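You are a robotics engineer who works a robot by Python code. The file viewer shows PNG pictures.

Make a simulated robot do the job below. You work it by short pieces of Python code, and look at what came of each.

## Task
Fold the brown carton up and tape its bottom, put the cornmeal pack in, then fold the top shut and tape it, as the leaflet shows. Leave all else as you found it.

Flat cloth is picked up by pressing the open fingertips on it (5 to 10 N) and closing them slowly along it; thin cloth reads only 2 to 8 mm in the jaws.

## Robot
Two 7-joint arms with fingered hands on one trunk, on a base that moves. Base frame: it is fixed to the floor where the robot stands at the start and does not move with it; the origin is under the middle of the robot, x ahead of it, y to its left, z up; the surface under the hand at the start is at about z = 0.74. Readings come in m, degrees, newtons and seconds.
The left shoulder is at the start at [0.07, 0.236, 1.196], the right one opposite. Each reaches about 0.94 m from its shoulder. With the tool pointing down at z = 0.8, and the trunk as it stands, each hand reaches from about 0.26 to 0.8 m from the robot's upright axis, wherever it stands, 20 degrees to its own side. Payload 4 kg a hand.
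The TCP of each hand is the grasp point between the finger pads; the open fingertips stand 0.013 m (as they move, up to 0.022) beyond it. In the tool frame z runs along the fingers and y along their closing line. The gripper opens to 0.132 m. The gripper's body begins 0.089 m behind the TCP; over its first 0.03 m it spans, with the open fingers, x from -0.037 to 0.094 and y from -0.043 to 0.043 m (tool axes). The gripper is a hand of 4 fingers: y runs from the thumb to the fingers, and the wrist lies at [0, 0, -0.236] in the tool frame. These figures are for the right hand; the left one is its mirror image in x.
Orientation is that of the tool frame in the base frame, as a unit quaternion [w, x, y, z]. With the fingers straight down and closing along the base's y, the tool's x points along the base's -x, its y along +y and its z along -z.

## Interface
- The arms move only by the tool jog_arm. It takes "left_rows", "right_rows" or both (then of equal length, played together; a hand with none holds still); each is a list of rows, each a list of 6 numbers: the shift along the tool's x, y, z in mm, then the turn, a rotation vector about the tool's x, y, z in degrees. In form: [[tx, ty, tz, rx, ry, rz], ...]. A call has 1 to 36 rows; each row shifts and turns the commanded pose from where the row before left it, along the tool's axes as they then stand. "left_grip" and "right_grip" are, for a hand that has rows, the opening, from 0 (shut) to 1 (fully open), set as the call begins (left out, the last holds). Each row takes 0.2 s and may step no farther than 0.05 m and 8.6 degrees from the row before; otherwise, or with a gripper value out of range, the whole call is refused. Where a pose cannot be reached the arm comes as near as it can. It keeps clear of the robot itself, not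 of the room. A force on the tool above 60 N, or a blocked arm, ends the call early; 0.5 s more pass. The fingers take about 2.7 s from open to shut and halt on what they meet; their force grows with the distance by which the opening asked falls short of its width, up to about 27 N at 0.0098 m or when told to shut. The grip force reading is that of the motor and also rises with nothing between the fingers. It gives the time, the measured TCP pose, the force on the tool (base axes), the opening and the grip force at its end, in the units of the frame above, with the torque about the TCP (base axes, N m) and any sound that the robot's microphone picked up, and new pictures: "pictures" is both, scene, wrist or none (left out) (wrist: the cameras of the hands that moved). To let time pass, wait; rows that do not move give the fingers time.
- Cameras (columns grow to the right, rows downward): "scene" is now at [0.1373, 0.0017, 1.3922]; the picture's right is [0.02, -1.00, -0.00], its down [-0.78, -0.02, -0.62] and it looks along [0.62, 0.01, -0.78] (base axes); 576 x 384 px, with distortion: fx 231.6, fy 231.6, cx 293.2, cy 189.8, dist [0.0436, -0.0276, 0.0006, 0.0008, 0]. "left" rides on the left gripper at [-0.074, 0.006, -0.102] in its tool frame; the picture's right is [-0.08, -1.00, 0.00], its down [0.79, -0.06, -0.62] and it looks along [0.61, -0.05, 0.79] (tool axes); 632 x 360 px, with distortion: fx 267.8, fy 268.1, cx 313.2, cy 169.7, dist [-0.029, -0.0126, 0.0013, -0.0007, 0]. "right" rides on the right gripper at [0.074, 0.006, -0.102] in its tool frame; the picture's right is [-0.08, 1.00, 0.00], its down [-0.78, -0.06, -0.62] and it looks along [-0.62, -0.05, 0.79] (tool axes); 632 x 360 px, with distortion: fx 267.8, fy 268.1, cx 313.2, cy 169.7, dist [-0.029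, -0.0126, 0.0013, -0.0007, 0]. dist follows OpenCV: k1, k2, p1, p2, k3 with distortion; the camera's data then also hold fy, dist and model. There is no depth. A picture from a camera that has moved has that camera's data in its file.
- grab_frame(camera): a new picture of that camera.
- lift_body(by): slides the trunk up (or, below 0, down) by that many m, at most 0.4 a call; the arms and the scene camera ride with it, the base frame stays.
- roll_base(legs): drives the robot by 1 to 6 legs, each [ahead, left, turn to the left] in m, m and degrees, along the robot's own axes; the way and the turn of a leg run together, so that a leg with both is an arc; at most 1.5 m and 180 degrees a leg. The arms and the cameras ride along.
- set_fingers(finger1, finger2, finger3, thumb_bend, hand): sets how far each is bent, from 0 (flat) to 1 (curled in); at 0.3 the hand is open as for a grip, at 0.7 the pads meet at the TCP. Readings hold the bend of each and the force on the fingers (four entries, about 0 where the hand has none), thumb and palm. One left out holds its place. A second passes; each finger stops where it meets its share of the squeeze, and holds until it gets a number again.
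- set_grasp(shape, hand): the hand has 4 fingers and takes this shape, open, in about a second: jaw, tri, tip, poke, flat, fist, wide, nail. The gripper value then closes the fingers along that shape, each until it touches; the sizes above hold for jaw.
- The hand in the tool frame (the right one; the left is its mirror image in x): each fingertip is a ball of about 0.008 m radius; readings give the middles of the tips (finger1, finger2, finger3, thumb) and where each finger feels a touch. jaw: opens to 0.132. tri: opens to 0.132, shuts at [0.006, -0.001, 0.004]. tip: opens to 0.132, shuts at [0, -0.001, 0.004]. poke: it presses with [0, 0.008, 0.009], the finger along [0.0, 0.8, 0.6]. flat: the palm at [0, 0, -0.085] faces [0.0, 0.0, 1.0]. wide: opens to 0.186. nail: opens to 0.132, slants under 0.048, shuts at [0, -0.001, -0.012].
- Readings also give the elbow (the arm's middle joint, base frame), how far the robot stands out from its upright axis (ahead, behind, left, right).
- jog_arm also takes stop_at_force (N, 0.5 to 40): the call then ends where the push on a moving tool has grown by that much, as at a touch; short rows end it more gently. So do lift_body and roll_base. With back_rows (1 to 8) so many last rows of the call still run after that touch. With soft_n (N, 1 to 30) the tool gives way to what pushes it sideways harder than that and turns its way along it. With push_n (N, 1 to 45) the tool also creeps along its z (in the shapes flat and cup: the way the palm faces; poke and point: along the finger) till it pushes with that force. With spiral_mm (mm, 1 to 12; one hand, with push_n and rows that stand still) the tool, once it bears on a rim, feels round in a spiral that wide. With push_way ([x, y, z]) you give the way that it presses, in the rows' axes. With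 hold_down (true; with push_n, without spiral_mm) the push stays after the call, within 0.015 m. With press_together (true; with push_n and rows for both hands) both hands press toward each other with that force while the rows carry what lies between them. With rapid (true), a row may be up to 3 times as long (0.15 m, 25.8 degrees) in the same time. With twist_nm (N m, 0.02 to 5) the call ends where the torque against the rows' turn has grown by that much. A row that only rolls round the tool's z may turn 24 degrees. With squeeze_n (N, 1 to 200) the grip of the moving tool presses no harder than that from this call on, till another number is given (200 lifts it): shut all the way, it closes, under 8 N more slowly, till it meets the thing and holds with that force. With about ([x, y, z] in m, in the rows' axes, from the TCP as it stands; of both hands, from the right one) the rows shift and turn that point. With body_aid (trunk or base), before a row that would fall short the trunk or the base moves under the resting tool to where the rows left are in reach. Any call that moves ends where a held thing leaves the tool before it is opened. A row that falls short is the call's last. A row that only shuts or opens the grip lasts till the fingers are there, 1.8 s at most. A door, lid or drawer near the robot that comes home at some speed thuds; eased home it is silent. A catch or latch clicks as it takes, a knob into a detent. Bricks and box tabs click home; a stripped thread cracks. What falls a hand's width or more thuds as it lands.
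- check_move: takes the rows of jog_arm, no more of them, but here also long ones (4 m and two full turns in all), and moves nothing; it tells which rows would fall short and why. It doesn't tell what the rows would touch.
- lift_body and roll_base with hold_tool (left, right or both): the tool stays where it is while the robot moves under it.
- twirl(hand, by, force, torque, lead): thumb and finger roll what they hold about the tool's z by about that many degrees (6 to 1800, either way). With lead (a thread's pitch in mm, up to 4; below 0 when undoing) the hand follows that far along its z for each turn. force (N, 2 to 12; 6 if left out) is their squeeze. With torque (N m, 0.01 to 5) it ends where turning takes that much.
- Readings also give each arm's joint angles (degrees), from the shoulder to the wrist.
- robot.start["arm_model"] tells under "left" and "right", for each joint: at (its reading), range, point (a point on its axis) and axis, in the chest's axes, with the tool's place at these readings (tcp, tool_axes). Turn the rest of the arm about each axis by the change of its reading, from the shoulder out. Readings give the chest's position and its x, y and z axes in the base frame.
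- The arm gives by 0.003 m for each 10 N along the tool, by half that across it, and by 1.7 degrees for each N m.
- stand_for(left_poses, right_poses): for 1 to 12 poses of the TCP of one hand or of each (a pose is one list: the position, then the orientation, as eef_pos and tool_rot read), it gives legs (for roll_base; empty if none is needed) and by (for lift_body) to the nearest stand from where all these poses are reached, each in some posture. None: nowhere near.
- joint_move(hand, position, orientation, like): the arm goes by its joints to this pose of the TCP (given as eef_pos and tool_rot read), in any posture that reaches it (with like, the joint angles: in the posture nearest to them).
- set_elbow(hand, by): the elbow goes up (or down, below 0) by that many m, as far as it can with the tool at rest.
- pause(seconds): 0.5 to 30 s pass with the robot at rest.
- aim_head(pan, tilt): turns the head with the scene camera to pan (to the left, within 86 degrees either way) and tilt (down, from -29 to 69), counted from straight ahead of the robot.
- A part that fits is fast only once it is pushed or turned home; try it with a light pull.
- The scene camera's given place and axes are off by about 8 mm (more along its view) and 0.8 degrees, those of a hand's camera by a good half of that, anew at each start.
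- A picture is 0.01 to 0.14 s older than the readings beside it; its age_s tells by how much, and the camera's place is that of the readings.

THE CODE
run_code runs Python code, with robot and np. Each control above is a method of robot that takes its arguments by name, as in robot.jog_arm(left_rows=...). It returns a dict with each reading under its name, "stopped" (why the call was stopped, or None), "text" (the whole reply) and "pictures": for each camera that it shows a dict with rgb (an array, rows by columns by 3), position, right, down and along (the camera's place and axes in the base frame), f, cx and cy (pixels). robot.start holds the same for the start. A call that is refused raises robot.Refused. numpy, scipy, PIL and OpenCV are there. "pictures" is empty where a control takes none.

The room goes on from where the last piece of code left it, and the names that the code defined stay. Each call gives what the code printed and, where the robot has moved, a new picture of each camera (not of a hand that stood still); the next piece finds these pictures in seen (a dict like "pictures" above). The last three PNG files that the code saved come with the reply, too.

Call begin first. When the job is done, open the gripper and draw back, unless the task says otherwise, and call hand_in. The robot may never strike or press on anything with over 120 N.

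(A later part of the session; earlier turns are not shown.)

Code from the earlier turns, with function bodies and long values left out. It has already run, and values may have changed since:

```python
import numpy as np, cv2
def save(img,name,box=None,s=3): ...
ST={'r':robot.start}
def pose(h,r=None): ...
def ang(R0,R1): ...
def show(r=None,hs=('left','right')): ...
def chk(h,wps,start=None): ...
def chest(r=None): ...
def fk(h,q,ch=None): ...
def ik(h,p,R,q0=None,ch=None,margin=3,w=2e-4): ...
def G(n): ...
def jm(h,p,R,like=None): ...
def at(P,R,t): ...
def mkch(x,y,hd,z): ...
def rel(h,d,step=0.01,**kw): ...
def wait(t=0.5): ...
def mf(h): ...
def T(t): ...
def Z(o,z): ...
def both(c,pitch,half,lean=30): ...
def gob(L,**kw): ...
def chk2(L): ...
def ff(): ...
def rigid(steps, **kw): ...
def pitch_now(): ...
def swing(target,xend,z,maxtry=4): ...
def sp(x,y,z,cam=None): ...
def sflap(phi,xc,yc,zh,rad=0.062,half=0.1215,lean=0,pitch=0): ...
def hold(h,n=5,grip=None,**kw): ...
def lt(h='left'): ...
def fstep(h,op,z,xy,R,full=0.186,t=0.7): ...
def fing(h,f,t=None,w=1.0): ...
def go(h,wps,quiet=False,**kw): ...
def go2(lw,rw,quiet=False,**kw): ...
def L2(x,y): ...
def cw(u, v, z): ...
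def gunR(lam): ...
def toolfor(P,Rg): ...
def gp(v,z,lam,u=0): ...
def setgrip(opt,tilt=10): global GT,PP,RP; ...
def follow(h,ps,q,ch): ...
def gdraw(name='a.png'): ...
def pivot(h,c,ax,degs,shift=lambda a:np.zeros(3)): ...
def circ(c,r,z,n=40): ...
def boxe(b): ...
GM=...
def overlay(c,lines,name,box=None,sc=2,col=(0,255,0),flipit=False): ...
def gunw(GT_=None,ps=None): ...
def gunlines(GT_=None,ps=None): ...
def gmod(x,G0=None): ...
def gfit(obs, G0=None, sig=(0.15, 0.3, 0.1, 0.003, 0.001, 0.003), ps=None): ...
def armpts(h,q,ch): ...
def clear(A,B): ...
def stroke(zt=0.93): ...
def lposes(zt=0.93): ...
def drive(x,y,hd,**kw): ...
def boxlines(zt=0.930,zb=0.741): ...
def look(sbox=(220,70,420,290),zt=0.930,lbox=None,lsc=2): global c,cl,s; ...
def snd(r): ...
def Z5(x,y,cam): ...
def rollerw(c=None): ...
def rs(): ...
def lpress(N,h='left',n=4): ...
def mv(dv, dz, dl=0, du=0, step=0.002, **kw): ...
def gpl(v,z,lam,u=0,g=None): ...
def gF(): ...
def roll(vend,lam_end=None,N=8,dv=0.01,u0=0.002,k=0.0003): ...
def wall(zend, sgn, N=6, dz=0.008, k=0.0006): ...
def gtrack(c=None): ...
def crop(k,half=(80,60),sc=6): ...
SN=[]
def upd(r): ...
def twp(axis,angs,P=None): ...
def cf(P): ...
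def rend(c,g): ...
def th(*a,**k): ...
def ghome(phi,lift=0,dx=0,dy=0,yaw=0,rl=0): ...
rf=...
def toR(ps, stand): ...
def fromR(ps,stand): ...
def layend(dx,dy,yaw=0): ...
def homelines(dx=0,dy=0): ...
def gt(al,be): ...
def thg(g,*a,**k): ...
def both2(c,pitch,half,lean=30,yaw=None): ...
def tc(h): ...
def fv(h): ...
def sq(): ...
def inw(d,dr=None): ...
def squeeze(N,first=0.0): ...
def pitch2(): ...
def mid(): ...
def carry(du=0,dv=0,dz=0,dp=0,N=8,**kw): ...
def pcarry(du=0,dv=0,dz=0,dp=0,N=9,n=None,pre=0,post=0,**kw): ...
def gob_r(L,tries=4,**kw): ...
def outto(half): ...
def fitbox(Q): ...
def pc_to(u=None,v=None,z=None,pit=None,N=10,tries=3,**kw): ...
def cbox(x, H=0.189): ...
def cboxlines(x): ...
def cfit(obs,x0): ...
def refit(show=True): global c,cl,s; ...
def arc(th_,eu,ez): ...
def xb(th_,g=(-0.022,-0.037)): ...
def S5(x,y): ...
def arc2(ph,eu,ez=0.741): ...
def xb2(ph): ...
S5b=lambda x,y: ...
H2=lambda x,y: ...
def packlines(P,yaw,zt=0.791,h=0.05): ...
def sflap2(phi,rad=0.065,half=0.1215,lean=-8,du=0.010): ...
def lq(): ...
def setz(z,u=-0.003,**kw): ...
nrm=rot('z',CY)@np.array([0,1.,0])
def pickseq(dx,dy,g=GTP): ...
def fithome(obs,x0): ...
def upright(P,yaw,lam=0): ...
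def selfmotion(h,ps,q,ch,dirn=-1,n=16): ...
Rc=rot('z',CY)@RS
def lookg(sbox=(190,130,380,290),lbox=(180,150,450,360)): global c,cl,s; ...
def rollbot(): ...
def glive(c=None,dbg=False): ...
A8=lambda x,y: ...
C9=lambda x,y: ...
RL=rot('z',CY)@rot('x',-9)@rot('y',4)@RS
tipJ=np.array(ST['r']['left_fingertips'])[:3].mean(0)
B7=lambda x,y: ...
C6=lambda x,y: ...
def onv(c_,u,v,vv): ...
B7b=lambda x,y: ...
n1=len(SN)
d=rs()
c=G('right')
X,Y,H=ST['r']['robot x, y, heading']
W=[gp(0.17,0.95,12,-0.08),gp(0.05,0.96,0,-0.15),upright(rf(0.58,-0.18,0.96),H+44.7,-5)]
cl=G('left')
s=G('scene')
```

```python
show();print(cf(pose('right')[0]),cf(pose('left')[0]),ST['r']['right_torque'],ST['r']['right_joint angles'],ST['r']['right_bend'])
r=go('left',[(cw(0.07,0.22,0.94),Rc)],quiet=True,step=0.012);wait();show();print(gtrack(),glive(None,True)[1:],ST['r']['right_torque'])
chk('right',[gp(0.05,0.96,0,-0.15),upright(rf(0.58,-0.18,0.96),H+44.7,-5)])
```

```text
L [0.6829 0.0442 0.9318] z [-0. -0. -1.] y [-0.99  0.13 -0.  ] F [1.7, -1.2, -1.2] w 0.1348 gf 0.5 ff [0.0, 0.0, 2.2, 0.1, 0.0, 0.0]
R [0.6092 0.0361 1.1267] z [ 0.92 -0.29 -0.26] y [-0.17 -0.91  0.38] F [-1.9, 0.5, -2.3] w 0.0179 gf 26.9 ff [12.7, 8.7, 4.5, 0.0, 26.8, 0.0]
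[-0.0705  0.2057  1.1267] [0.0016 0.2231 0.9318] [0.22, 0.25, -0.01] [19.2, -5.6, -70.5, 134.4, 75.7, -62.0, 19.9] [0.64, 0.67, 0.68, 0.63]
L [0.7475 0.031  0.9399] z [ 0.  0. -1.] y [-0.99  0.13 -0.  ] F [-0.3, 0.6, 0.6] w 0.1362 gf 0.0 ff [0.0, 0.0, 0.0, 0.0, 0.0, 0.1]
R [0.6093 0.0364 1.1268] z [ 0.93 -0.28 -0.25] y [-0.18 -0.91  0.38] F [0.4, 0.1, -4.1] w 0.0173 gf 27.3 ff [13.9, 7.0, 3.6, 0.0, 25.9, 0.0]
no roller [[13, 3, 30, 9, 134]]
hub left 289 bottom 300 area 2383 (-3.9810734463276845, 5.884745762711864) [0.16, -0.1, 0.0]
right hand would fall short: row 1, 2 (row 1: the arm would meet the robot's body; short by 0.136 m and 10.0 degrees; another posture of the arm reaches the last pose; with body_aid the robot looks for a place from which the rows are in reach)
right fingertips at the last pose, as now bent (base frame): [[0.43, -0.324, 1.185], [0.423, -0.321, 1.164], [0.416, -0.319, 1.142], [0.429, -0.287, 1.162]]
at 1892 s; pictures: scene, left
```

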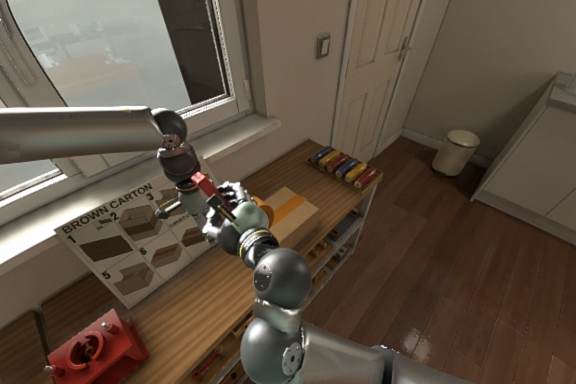

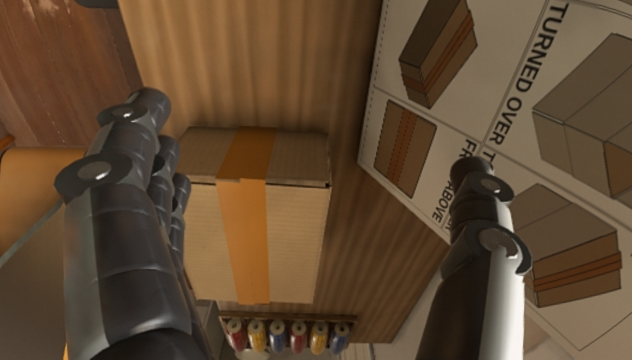

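```python
GT=glive()[0]
r=go('left',[(cw(0.07,0.33,0.98),Rc)],quiet=True,step=0.02)
W=[gp(0.16,0.93,14,-0.03),gp(0.05,0.93,6,0.0),gp(-0.08,0.93,-3,0.0),gp(-0.16,0.94,-6,-0.03),upright(rf(0.60,-0.16,0.95),H+44.7,-5)]
chk('right',W)
```

```text
every row is in reach
right fingertips at the last pose, as now bent (base frame): [[0.457, -0.328, 1.175], [0.452, -0.326, 1.153], [0.45, -0.323, 1.13], [0.459, -0.292, 1.152]]
at 1894 s; pictures: scene, left
```

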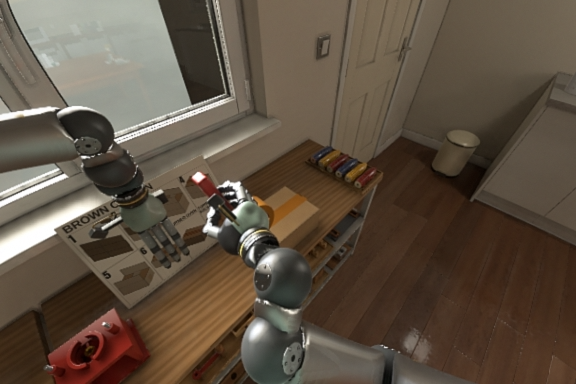

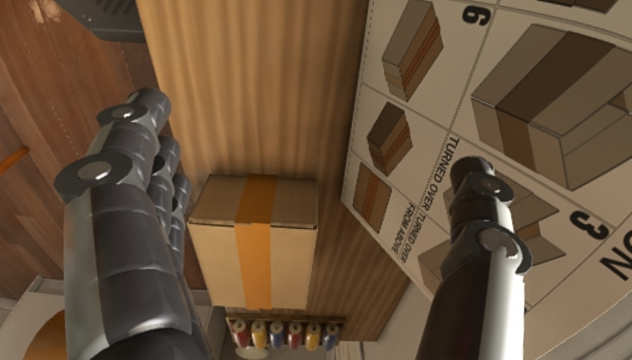

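```python
r=go('right',W[:4],step=0.02,dstep=3,quiet=True);wait();print(cf(gunw()[0]),ST['r']['right_joint angles'])
r=go('right',[gp(-0.24,0.92,-12,-0.03)],step=0.02,dstep=3,quiet=True);wait();print(cf(gunw()[0]),ST['r']['right_joint angles'],gtrack())
c=G('right');s=G('scene');save(c['rgb'],'a.png',(120,200,360,360),5);save(s['rgb'],'c.png',(200,160,350,290),7)
```

```text
[-0.0271 -0.1584  0.9415] [42.0, 19.1, -5.7, 85.9, -53.9, -21.4, 131.1]
[-0.033  -0.2413  0.9188] [52.7, 21.6, -5.6, 57.9, -55.6, -8.9, 122.8] hub left 296 bottom 299 area 2441
at 1902 s; pictures: scene, right, a.png, c.png
```

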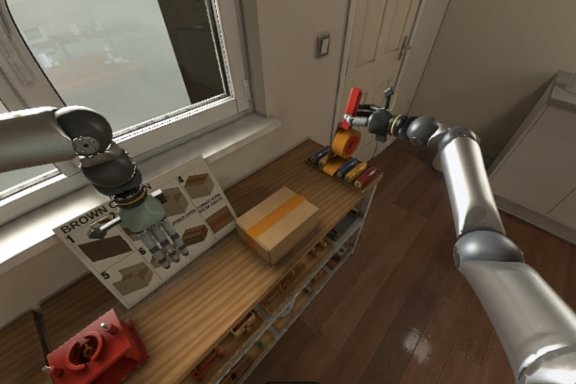

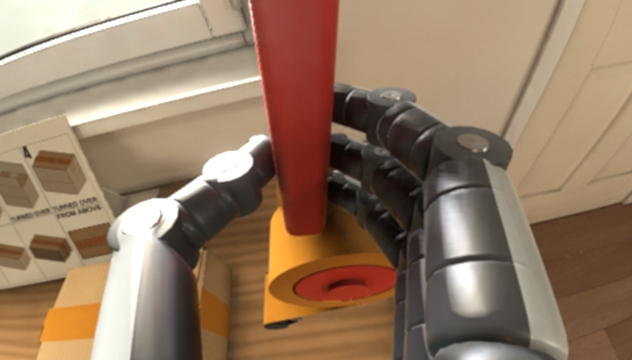

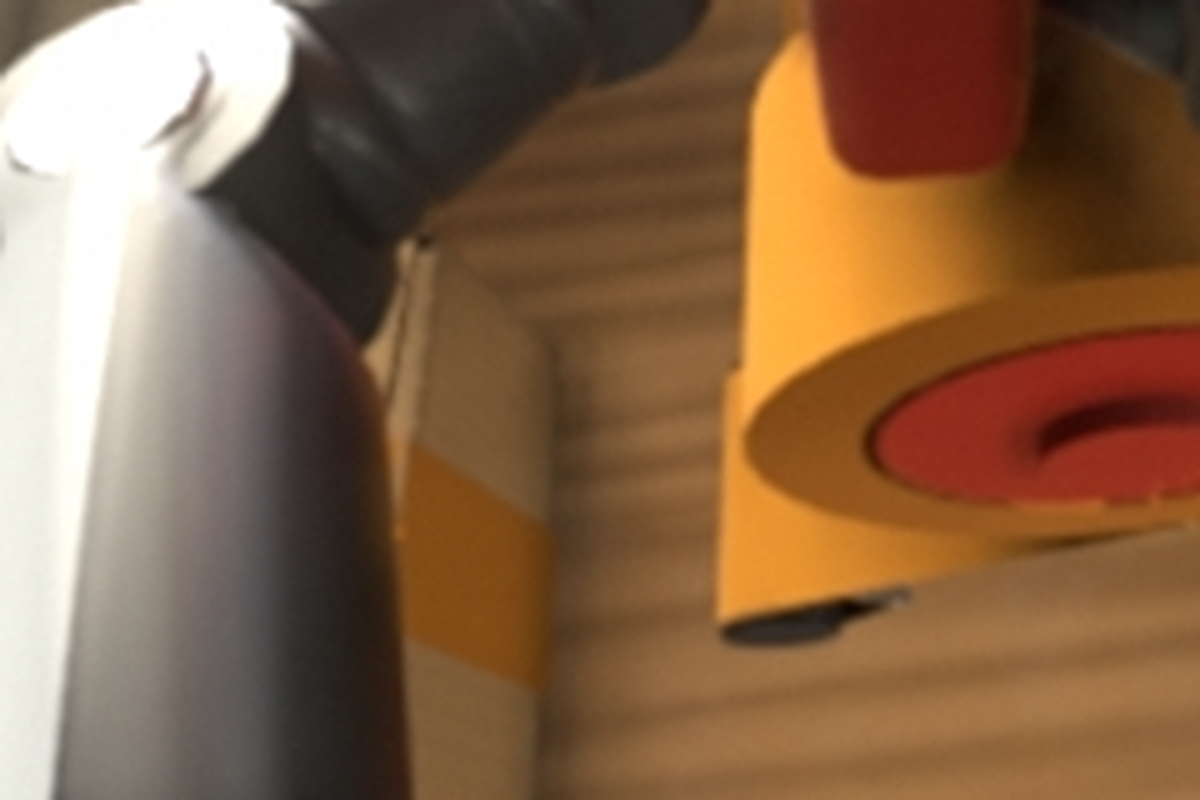

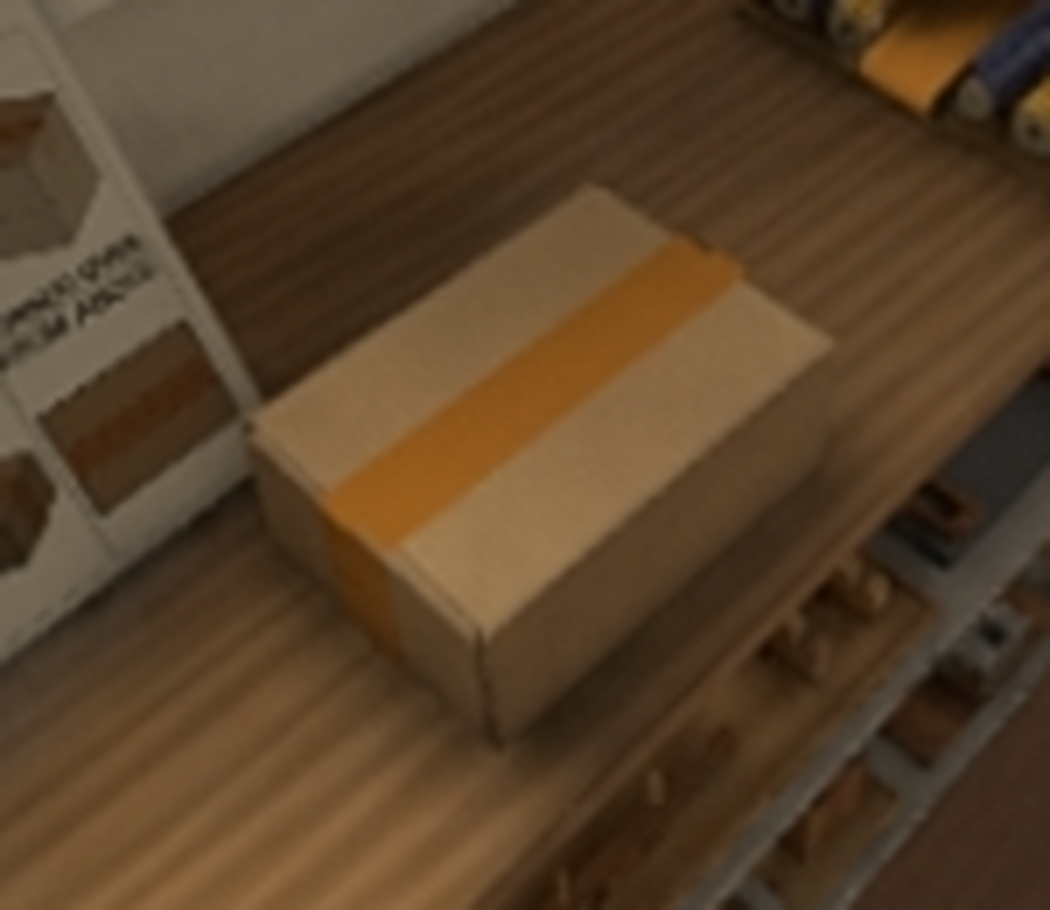

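```python
GT=glive()[0];print(glive()[1:])
LX,LY=-0.008,0.215
g0=gt(-4,0);gF_=gt(-10,0)
LS=[thg(g0,78,0.17,LX-0.12,LY-0.02,-18,-5),thg(g0,62,0.10,LX-0.05,LY,-8,-12),thg(g0,52,0.0,LX,LY,0,-15),thg(g0,34,0,LX,LY,0,-10),thg(gF_,10,0,LX,LY,0,-2),thg(gF_,0,0,LX,LY),thg(gF_,0,0,0.012,0.168),thg(gF_,0,0,-0.005,0.0)]
p_,R_=LS[-1];LS.append((p_+[-0.03,0,0.15],R_))
for stand in [(0.19,-0.12,-4.4,1.30),(0.185,-0.17,-4.4,1.30),(0.185,-0.17,-4.4,1.26),(0.18,-0.22,-4.4,1.28)]:
    ch=mkch(*stand);m,Q=follow('right',LS,[94,80,-100,85,-38,45,130],ch);print(stand,round(m,1),[q.round(0).tolist() for q in (Q[0],Q[2],Q[5],Q[7])],fk('right',Q[7],ch)[2][3].round(2))
```

```text
(-3.8610169491525426, 3.5118644067796607)
(0.19, -0.12, -4.4, 1.3) 6.3 [[93.0, 90.0, -102.0, 97.0, -23.0, 45.0, 146.0], [84.0, 56.0, -111.0, 79.0, -22.0, 24.0, 133.0], [76.0, 1.0, -121.0, 30.0, -57.0, 10.0, 124.0], [74.0, 13.0, -141.0, 20.0, -43.0, 33.0, 119.0]] [ 0.56 -0.44  1.19]
(0.185, -0.17, -4.4, 1.3) 1.0 [[91.0, 90.0, -101.0, 104.0, -20.0, 38.0, 150.0], [82.0, 53.0, -107.0, 83.0, -23.0, 18.0, 135.0], [75.0, -8.0, -134.0, 23.0, -54.0, 21.0, 133.0], [75.0, 10.0, -134.0, 21.0, -49.0, 27.0, 117.0]] [ 0.56 -0.47  1.19]
(0.185, -0.17, -4.4, 1.26) 15.3 [[97.0, 90.0, -100.0, 105.0, -25.0, 38.0, 152.0], [85.0, 55.0, -104.0, 86.0, -28.0, 18.0, 136.0], [80.0, -2.0, -121.0, 33.0, -61.0, 12.0, 129.0], [80.0, 16.0, -121.0, 31.0, -57.0, 16.0, 111.0]] [ 0.56 -0.51  1.18]
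(0.18, -0.22, -4.4, 1.28) -1.5 [[89.0, 88.0, -96.0, 111.0, -20.0, 30.0, 155.0], [79.0, 51.0, -98.0, 86.0, -29.0, 12.0, 136.0], [77.0, -15.0, -146.0, 22.0, -50.0, 32.0, 144.0], [77.0, 9.0, -124.0, 27.0, -55.0, 18.0, 115.0]] [ 0.56 -0.52  1.19]
at 1902 s; pictures: none, as the robot has not moved
```

```python
r=go('right',[upright(rf(0.58,-0.18,0.93),H+44.7,-5)],step=0.02,dstep=3,quiet=True)
r=go('left',[(rf(0.42,0.33,1.0),Rc)],quiet=True,step=0.02)
r=upd(robot.lift_body(by=1.30-chest()[0][2]));show();print(gunw()[0],ST['r']['right_joint angles'])
drive(0.18,-0.16,-52.3)
r=upd(robot.roll_base(legs=[[0,0,float(-4.4-ST['r']['robot x, y, heading'][2])]]));print(r['robot x, y, heading'],r['stopped']);show();print(gtrack())
```

```text
L [0.7373 0.1841 1.0379] z [-0.  0. -1.] y [-0.99  0.13  0.  ] F [-0.1, 0.2, 1.0] w 0.1362 gf 0.0 ff [0.1, 0.0, 0.0, 0.0, 0.0, 0.1]
R [ 0.4202 -0.3101  1.1692] z [ 0.96 -0.23 -0.18] y [-0.24 -0.97 -0.01] F [0.1, -0.9, -4.3] w 0.0182 gf 27.5 ff [10.4, 7.3, 6.4, 0.0, 23.7, 0.0]
[ 0.4276 -0.2578  0.9671] [15.4, 30.8, 16.6, 119.5, -66.0, -12.8, 150.1]
[0.1951, -0.1714, -52.5] None
[0.1982, -0.1701, -5.1] None
L [0.6392 0.1233 1.0395] z [-0.   -0.01 -1.  ] y [-0.77 -0.64  0.01] F [0.0, 0.2, 0.1] w 0.1362 gf 0.0 ff [0.0, 0.1, 0.0, 0.0, 0.1, 0.1]
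R [ 0.7892 -0.4446  1.1701] z [ 0.82  0.55 -0.17] y [ 0.56 -0.83 -0.01] F [0.3, 0.7, -3.7] w 0.0183 gf 27.2 ff [10.0, 7.6, 6.7, 0.0, 23.9, 0.1]
hub left 297 bottom 301 area 2243
at 1914 s; pictures: scene, right, left
```

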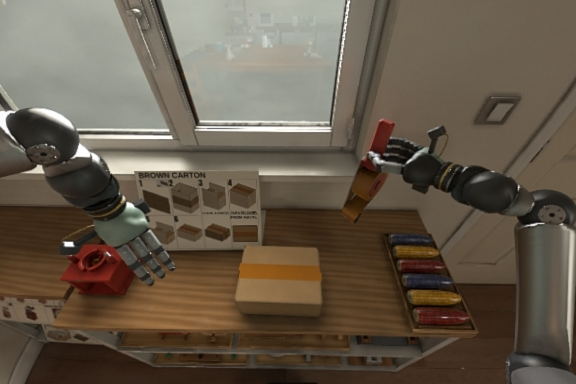

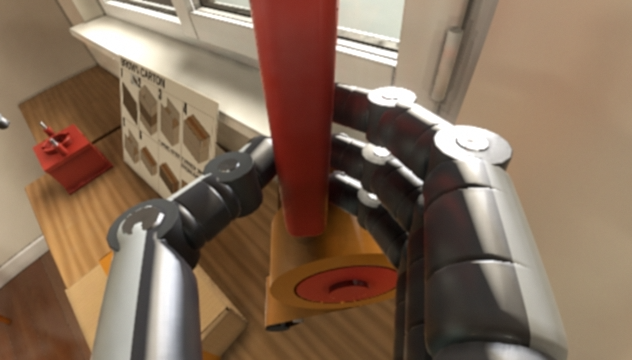

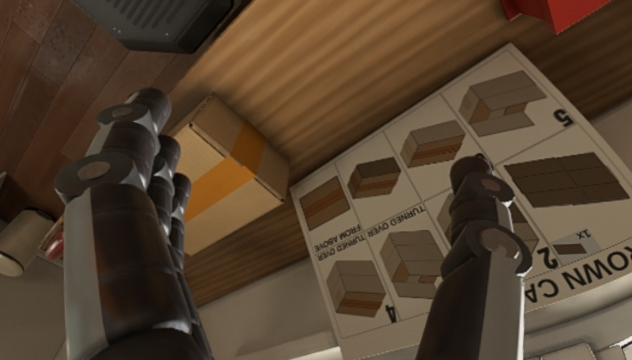

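```python
GT=glive()[0]
r=go('right',[upright([0.70,-0.565,0.96],62,-5)],step=0.02,dstep=3,quiet=True);wait();print(ST['r']['right_joint angles'],ST['r']['right_elbow'],gunw()[0])
r=upd(robot.set_elbow(hand='right',by=0.12));print(r['right_joint angles'],r['right_elbow'],r['stopped'])
p,R=pose('right');q0=np.array(r['right_joint angles'])
q1,e,a=ik('right',p,R,np.array([89,93,-98,102,-18,45,158.]),chest());print(q1.round(0),e,a)
print([((fk('right',q0+(q1-q0)*t,chest())[0]-p).round(3).tolist(),round(ang(fk('right',q0+(q1-q0)*t,chest())[1],R))) for t in(0.25,0.5,0.75)])
```

```text
[20.6, 62.6, 5.2, 86.4, -69.6, 37.9, 132.0] [0.3024, -0.7261, 1.1637] [ 0.6999 -0.5633  0.9593]
[38.0, 85.6, -45.4, 93.5, -16.9, 51.5, 159.0] [0.2656, -0.7596, 1.2792] None
[ 86.  86. -98.  93.  -8.  52. 164.] 1.7684852354005627e-06 0.001314197975358375
[([-0.002, 0.002, 0.001], 0), ([-0.0, 0.003, 0.001], 0), ([0.0, 0.002, 0.0], 0)]
at 1919 s; pictures: scene, right
```

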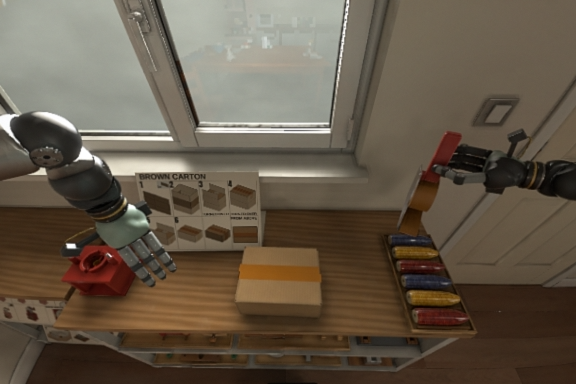

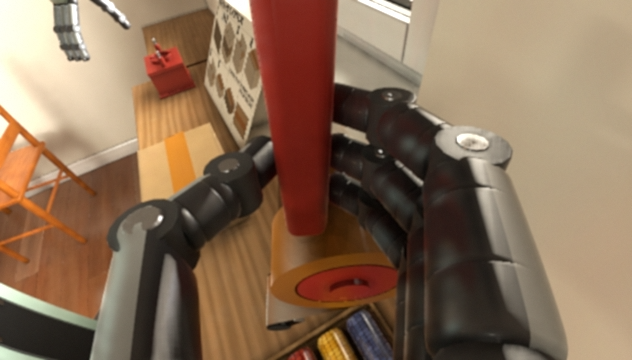

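```python
r=jm('right',p,R,like=q1);wait();GT=glive()[0]
W=[thg(GT,78,0.17,LX-0.10,LY-0.02,-18,-5),thg(GT,64,0.10,LX-0.04,LY,-6,-12)]
chk('right',W)
r=go('right',W,step=0.015,dstep=3,quiet=True)
r=upd(robot.lift_body(by=1.24-chest()[0][2],hold_tool='right'));print(r['stopped'],r['right_joint angles'])
r=go('right',[thg(GT,60,0.05,LX,LY,0,-15)],step=0.008,dstep=2,quiet=True,stop_at_force=3);wait();print(glive(None,True)[1:],mf('right'),ST['r']['right_torque'],ST['r']['right_joint angles'])
def lookh(sbox=(330,150,480,270),ex=[]):
    global c,s
    c=G('right');s=G('scene');g=glive(c)[0];Ls=gunlines(g)+ex
    overlay(c,Ls,'a.png');overlay(s,Ls,'c.png',sbox,7)
TR=[np.linspace([0.822,-0.5825,0.765],[0.80,-0.76,0.765],8),np.linspace([0.822,-0.5825,0.765],[0.50,-0.545,0.765],8),np.linspace([0.95+0.11*0.45,-0.2,0.741],[0.95-0.11*0.13,-0.78,0.741],12)]
lookh(ex=TR)
```

```text
R [ 0.7457 -0.586   1.1604] z [ 0.55  0.81 -0.2 ] y [ 0.82 -0.56 -0.01] F [0.0, 0.3, -5.1] w 0.0178 gf 27.5 ff [10.3, 7.6, 6.6, 0.0, 24.5, 0.0]
   q [64.5, 86.7, -75.0, 93.9, -11.3, 51.8, 162.0]
every row is in reach
right fingertips at the last pose, as now bent (base frame): [[0.828, -0.476, 1.066], [0.823, -0.487, 1.047], [0.818, -0.498, 1.027], [0.793, -0.471, 1.044]]
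None [75.3, 71.1, -74.9, 97.5, -39.1, 25.2, 149.6]
no roller [[16, 10, 22, 7, 85]]
(-0.19576271186440675, 2.8338983050847455) [0.25, 0.22, -3.97] [0.19, 0.04, -0.02] [73.8, 62.2, -77.9, 87.7, -39.5, 24.5, 140.0]
at 1931 s; pictures: scene, right, left, a.png, c.png
```

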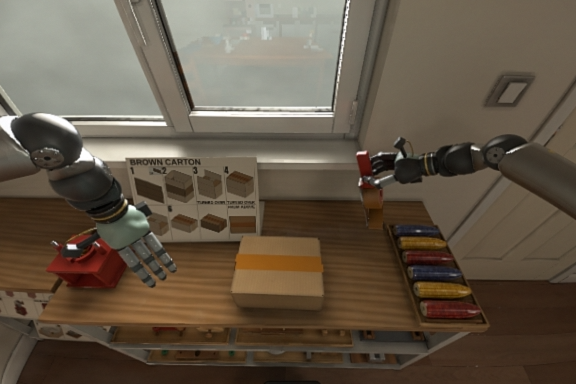

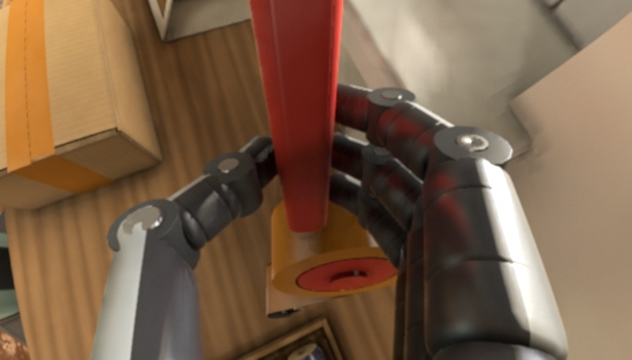

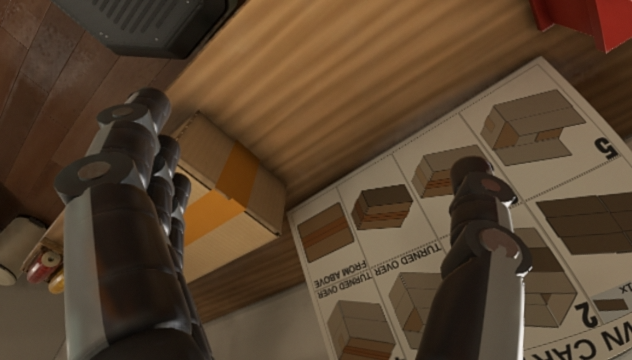

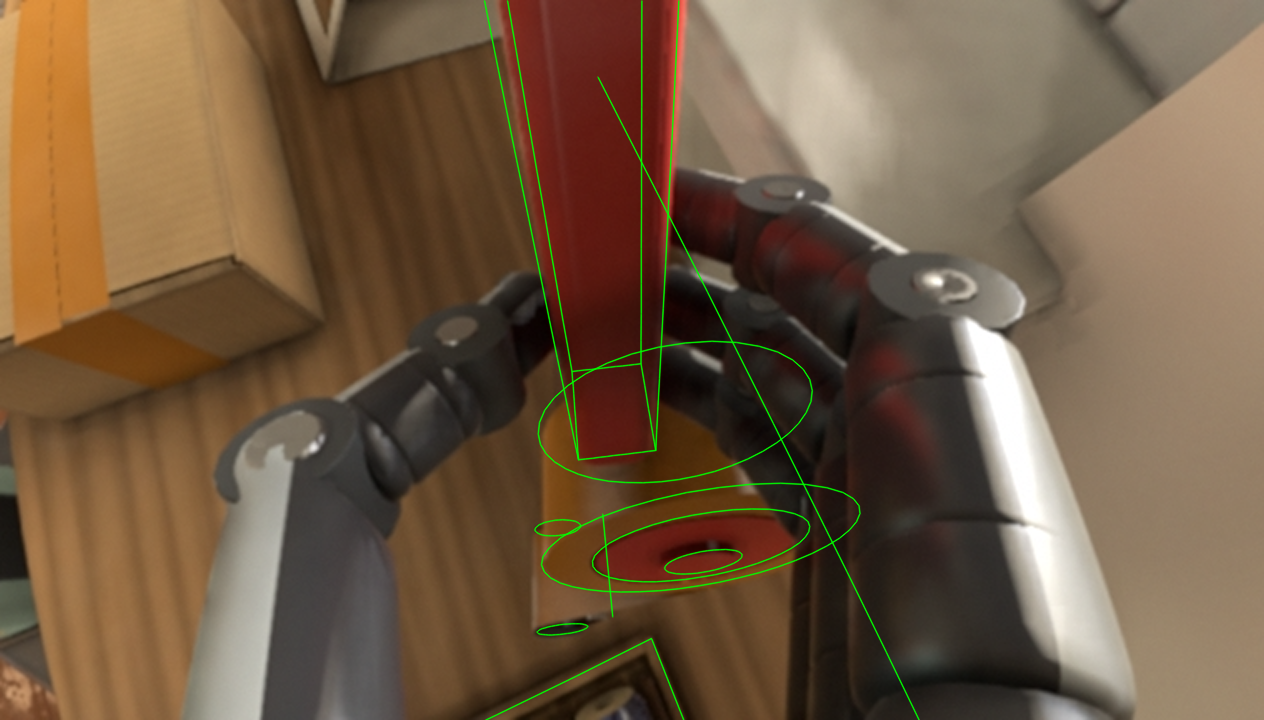

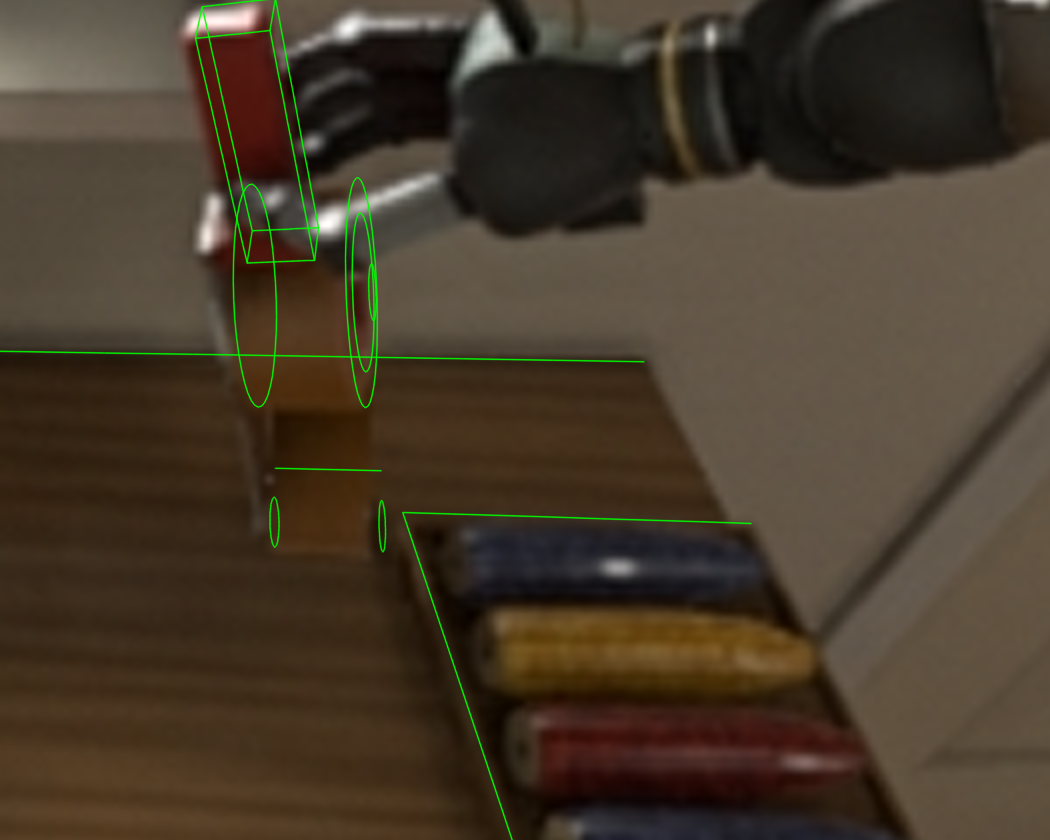

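```python
LY=0.24;GT=glive()[0]
r=go('right',[thg(GT,56,0.03,LX,LY,0,-15)],step=0.006,dstep=1.5,quiet=True,stop_at_force=3);wait();GT=glive()[0];print(glive()[1:],mf('right'))
r=go('right',[thg(GT,55,-0.012,LX,LY,0,-15)],step=0.002,dstep=1.0,quiet=True,stop_at_force=1.5);wait();g,al,be=glive();print(al,be,mf('right'),ST['r']['right_torque'],gunw(g)[0],ghome(55,0,LX,LY,0,-15)[0])
lookh(ex=TR)
```

```text
(np.float64(1.1619083570707927), np.float64(2.243600486225978)) [-0.1, 0.23, -4.29]
STOPPED: stopped in row 17 (right hand): the force on the tool changed by as much as was asked; the commanded pose now 
-0.31732278743182546 2.641946215545746 [0.05, -0.01, -3.1] [0.13, 0.08, 0.01] [ 0.8127 -0.5357  0.7659] [ 0.8137 -0.5344  0.7607]
at 1939 s; pictures: scene, right, a.png, c.png
```

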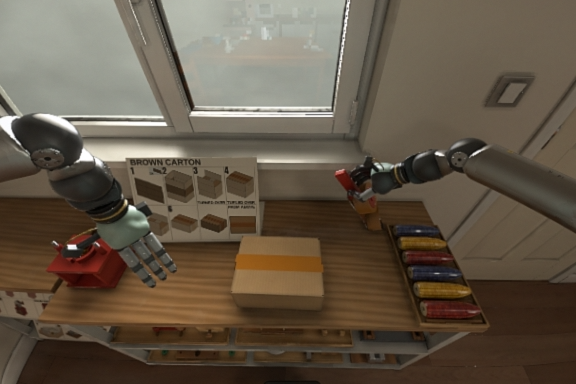

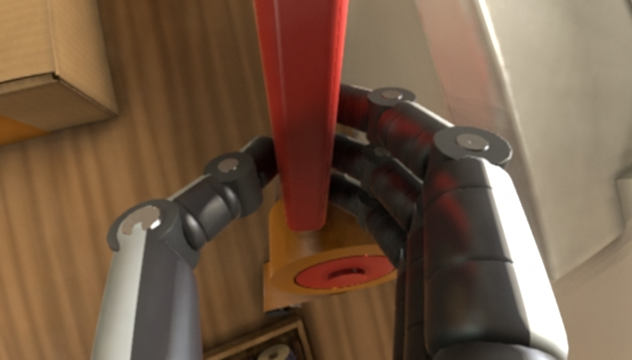

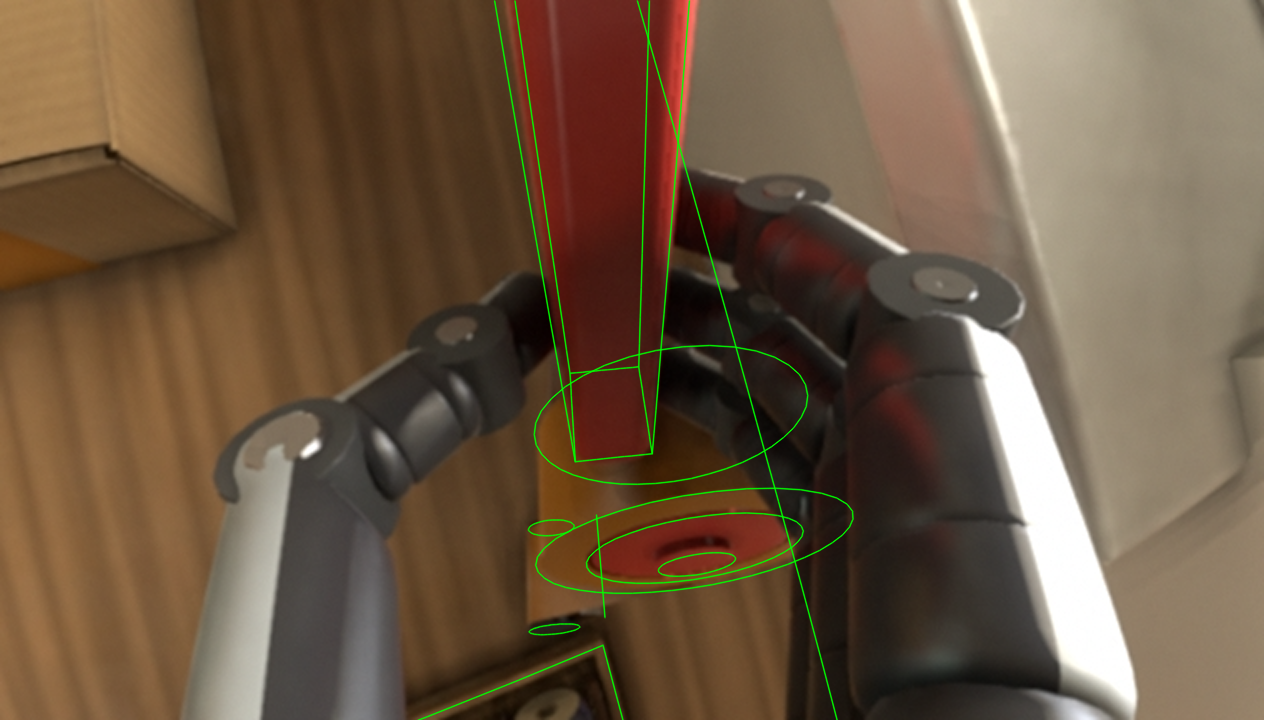

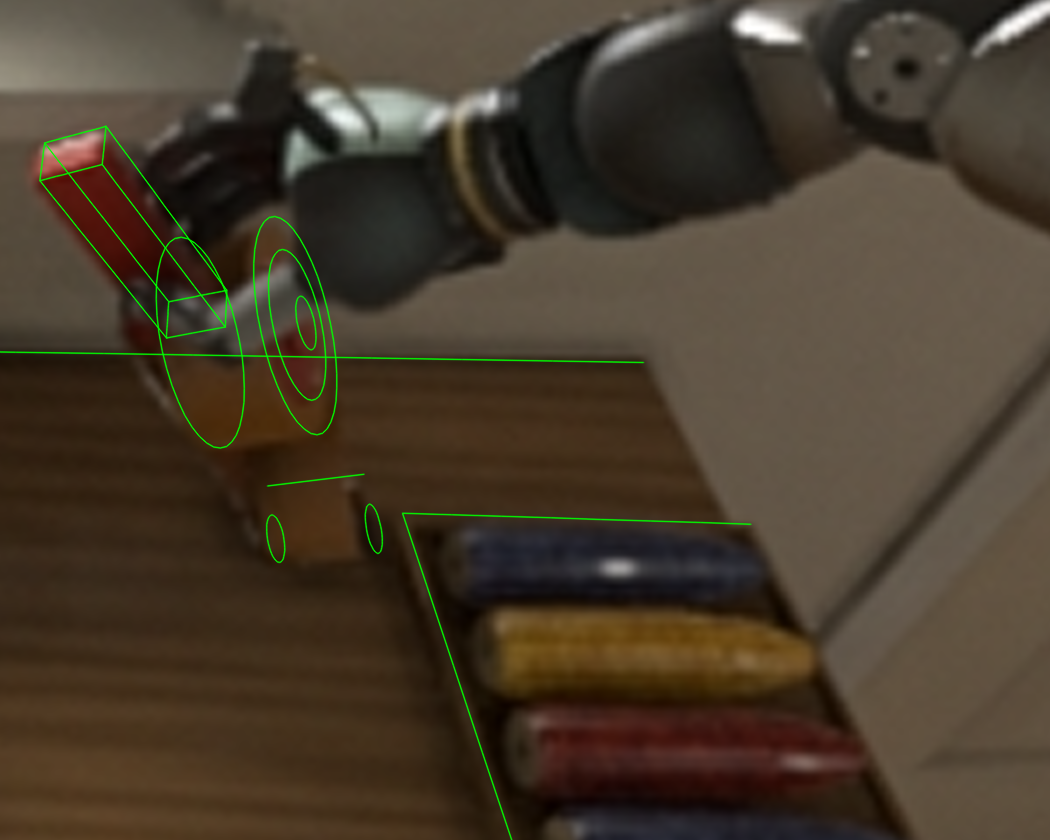

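```python
BE=2.6
seqL=[(47,-1,-13),(39,-2,-11),(31,-3,-8),(23,-4,-5),(15,-5,-3),(8,-6,-1),(3,-6,0)]
chk('right',[thg(gt(al_,BE),ph,0.003,LX,LY,0,rl) for ph,al_,rl in seqL])
lift=0.004
for ph,al_,rl in seqL:
    r=go('right',[thg(gt(al_,BE),ph,lift,LX,LY,0,rl)],step=0.005,dstep=1.5,quiet=True);wait();g,al,be=glive()
    print(ph,'al %.1f be %.1f'%(al,be),mf('right'),ST['r']['right_torque'],gunw(g)[0].round(4),ST['r']['right_joint angles'])
    if r['stopped'] or mf('right')[2]>4: break
lookh(ex=TR)
```

```text
every row is in reach
right fingertips at the last pose, as now bent (base frame): [[0.878, -0.286, 0.779], [0.878, -0.309, 0.782], [0.877, -0.332, 0.784], [0.844, -0.31, 0.78]]
47 al -1.5 be 2.7 [0.0, 0.61, -2.16] [0.01, 0.12, 0.02] [ 0.8119 -0.5304  0.7678] [78.1, 50.7, -84.8, 90.8, -47.8, 3.6, 131.6]
39 al -1.2 be 1.1 [-0.51, 0.99, -0.98] [-0.01, 0.14, -0.06] [ 0.8202 -0.532   0.7695] [80.3, 43.7, -87.2, 87.1, -53.2, -1.2, 131.9]
31 al -3.4 be 3.5 [-0.4, -0.68, -1.95] [-0.1, 0.14, -0.02] [ 0.8172 -0.5285  0.776 ] [81.8, 35.7, -89.9, 81.2, -58.3, -3.2, 131.2]
23 al -4.3 be 3.5 [0.08, 0.71, -1.1] [-0.13, 0.19, -0.03] [ 0.8201 -0.5229  0.7775] [83.0, 25.8, -94.4, 72.3, -62.5, -4.3, 130.9]
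15 al -5.2 be 3.2 [-0.49, -0.24, -1.12] [-0.22, 0.2, -0.04] [ 0.8214 -0.5183  0.777 ] [82.8, 17.3, -97.6, 63.1, -66.0, -5.2, 130.0]
8 al -4.6 be 1.2 [-0.28, 0.3, -0.76] [-0.26, 0.2, -0.04] [ 0.828  -0.5151  0.7703] [81.8, 7.7, -101.4, 50.7, -68.9, -4.7, 127.8]
3 al -4.8 be 1.5 [-0.21, 0.5, -1.09] [-0.25, 0.17, -0.05] [ 0.8278 -0.5144  0.7728] [80.5, 0.8, -104.8, 40.9, -70.5, -3.9, 125.1]
at 1955 s; pictures: scene, right, a.png, c.png
```

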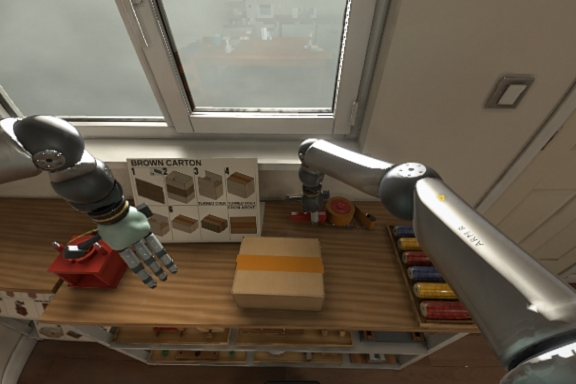

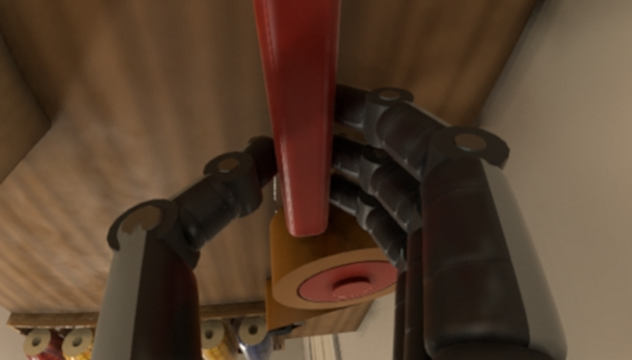

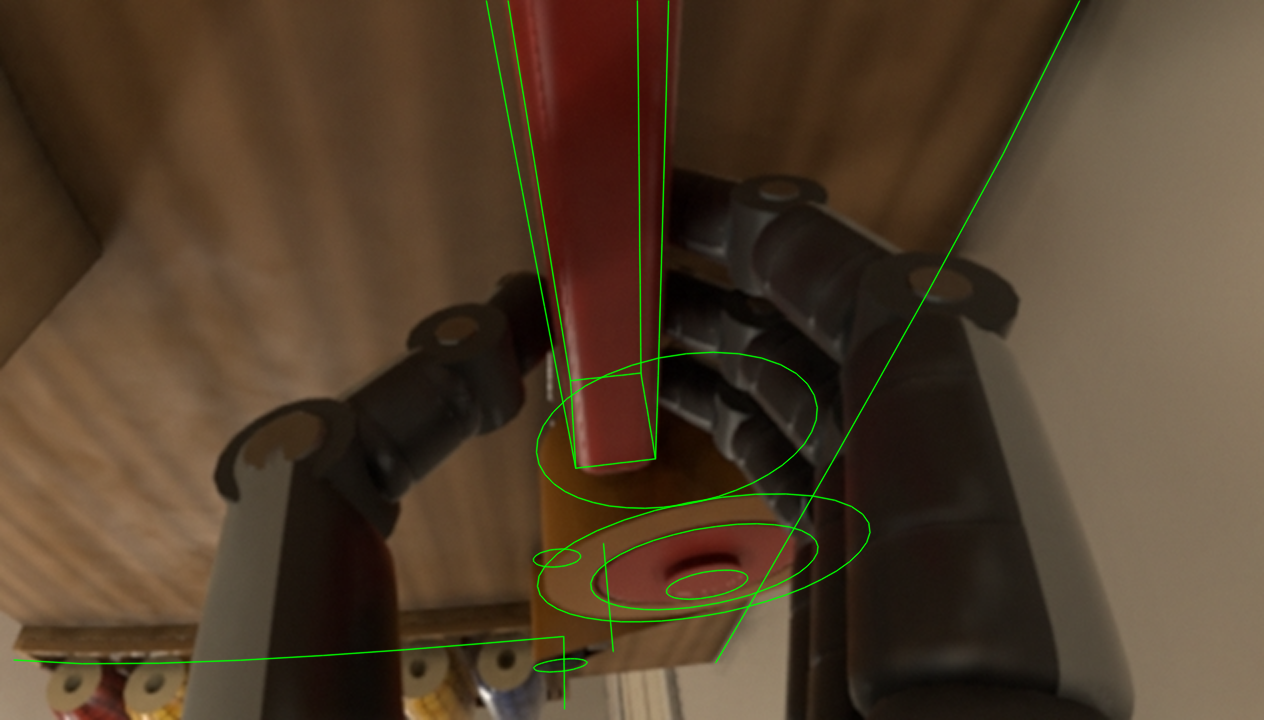

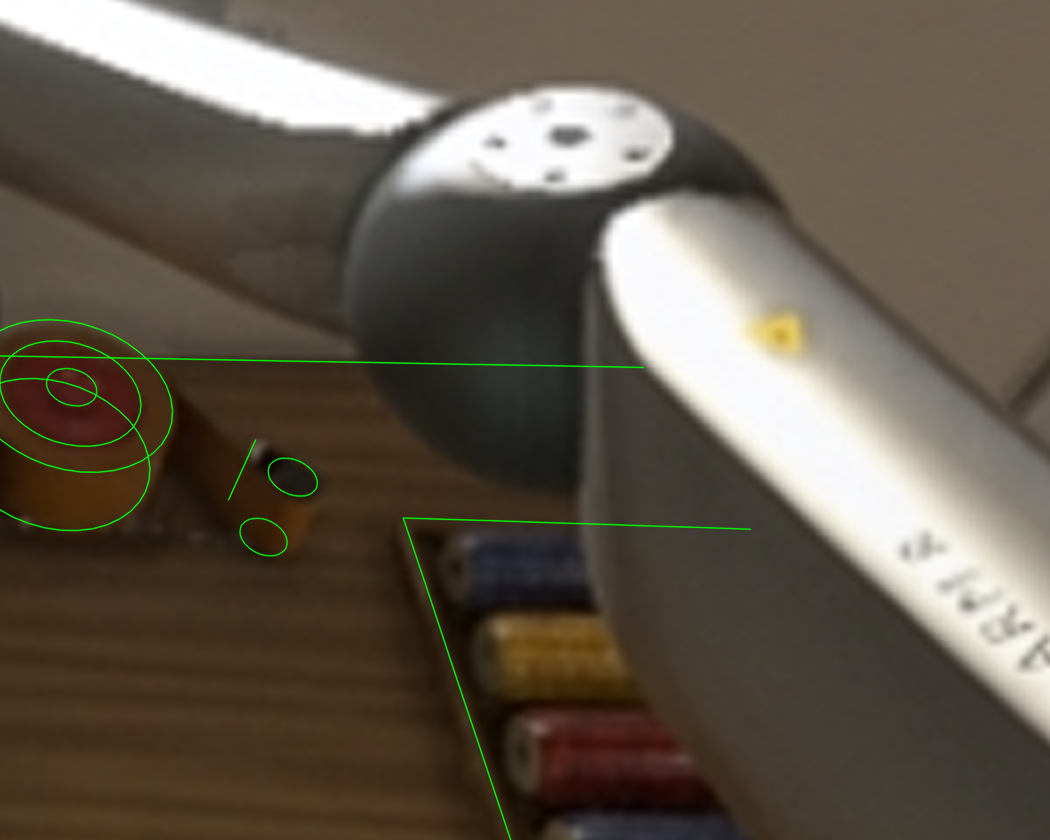

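```python
r=go('right',[thg(gt(-7,BE),0,0.002,LX,LY,0,1.5)],step=0.002,dstep=0.7,quiet=True);wait();print(glive()[1:],mf('right'),ST['r']['right_torque'],pose('right')[0])
n1=len(SN)
for g_ in (0.17,0.22,0.32,0.5):
    hold('right',4,grip=g_);print(g_,ST['r']['right_grip_width'],mf('right'),ST['r']['right_finger forces'])
print(SN[n1:])
rel('right',[-0.008,0,0.06],step=0.01,quiet=True);wait()
c=G('right');P,Rg=ghome(0,0,LX,LY,0);overlay(c,[P+L@Rg.T for L in GM]+TR,'a.png');save(c['rgb'],'b.png',(230,0,480,340),4)
```

```text
(np.float64(-6.900209405015031), np.float64(1.5614756230687405)) [-1.24, 0.4, 3.53] [-0.2, 0.08, -0.11] [ 0.865  -0.3049  0.7723]
0.17 0.0228 [0.02, -0.44, 0.22] [0.3, 0.5, 0.2, 0.0, 0.3, 0.1]
0.22 0.0299 [0.17, 0.06, 0.11] [0.0, 0.1, 0.0, 0.1, 0.1, 0.0]
0.32 0.0422 [0.03, 0.24, 0.01] [0.1, 0.0, 0.0, 0.1, 0.0, 0.0]
0.5 0.0645 [0.05, -0.07, 0.08] [0.0, 0.1, 0.1, 0.0, 0.0, 0.0]
[]
at 1968 s; pictures: scene, right, a.png, b.png
```

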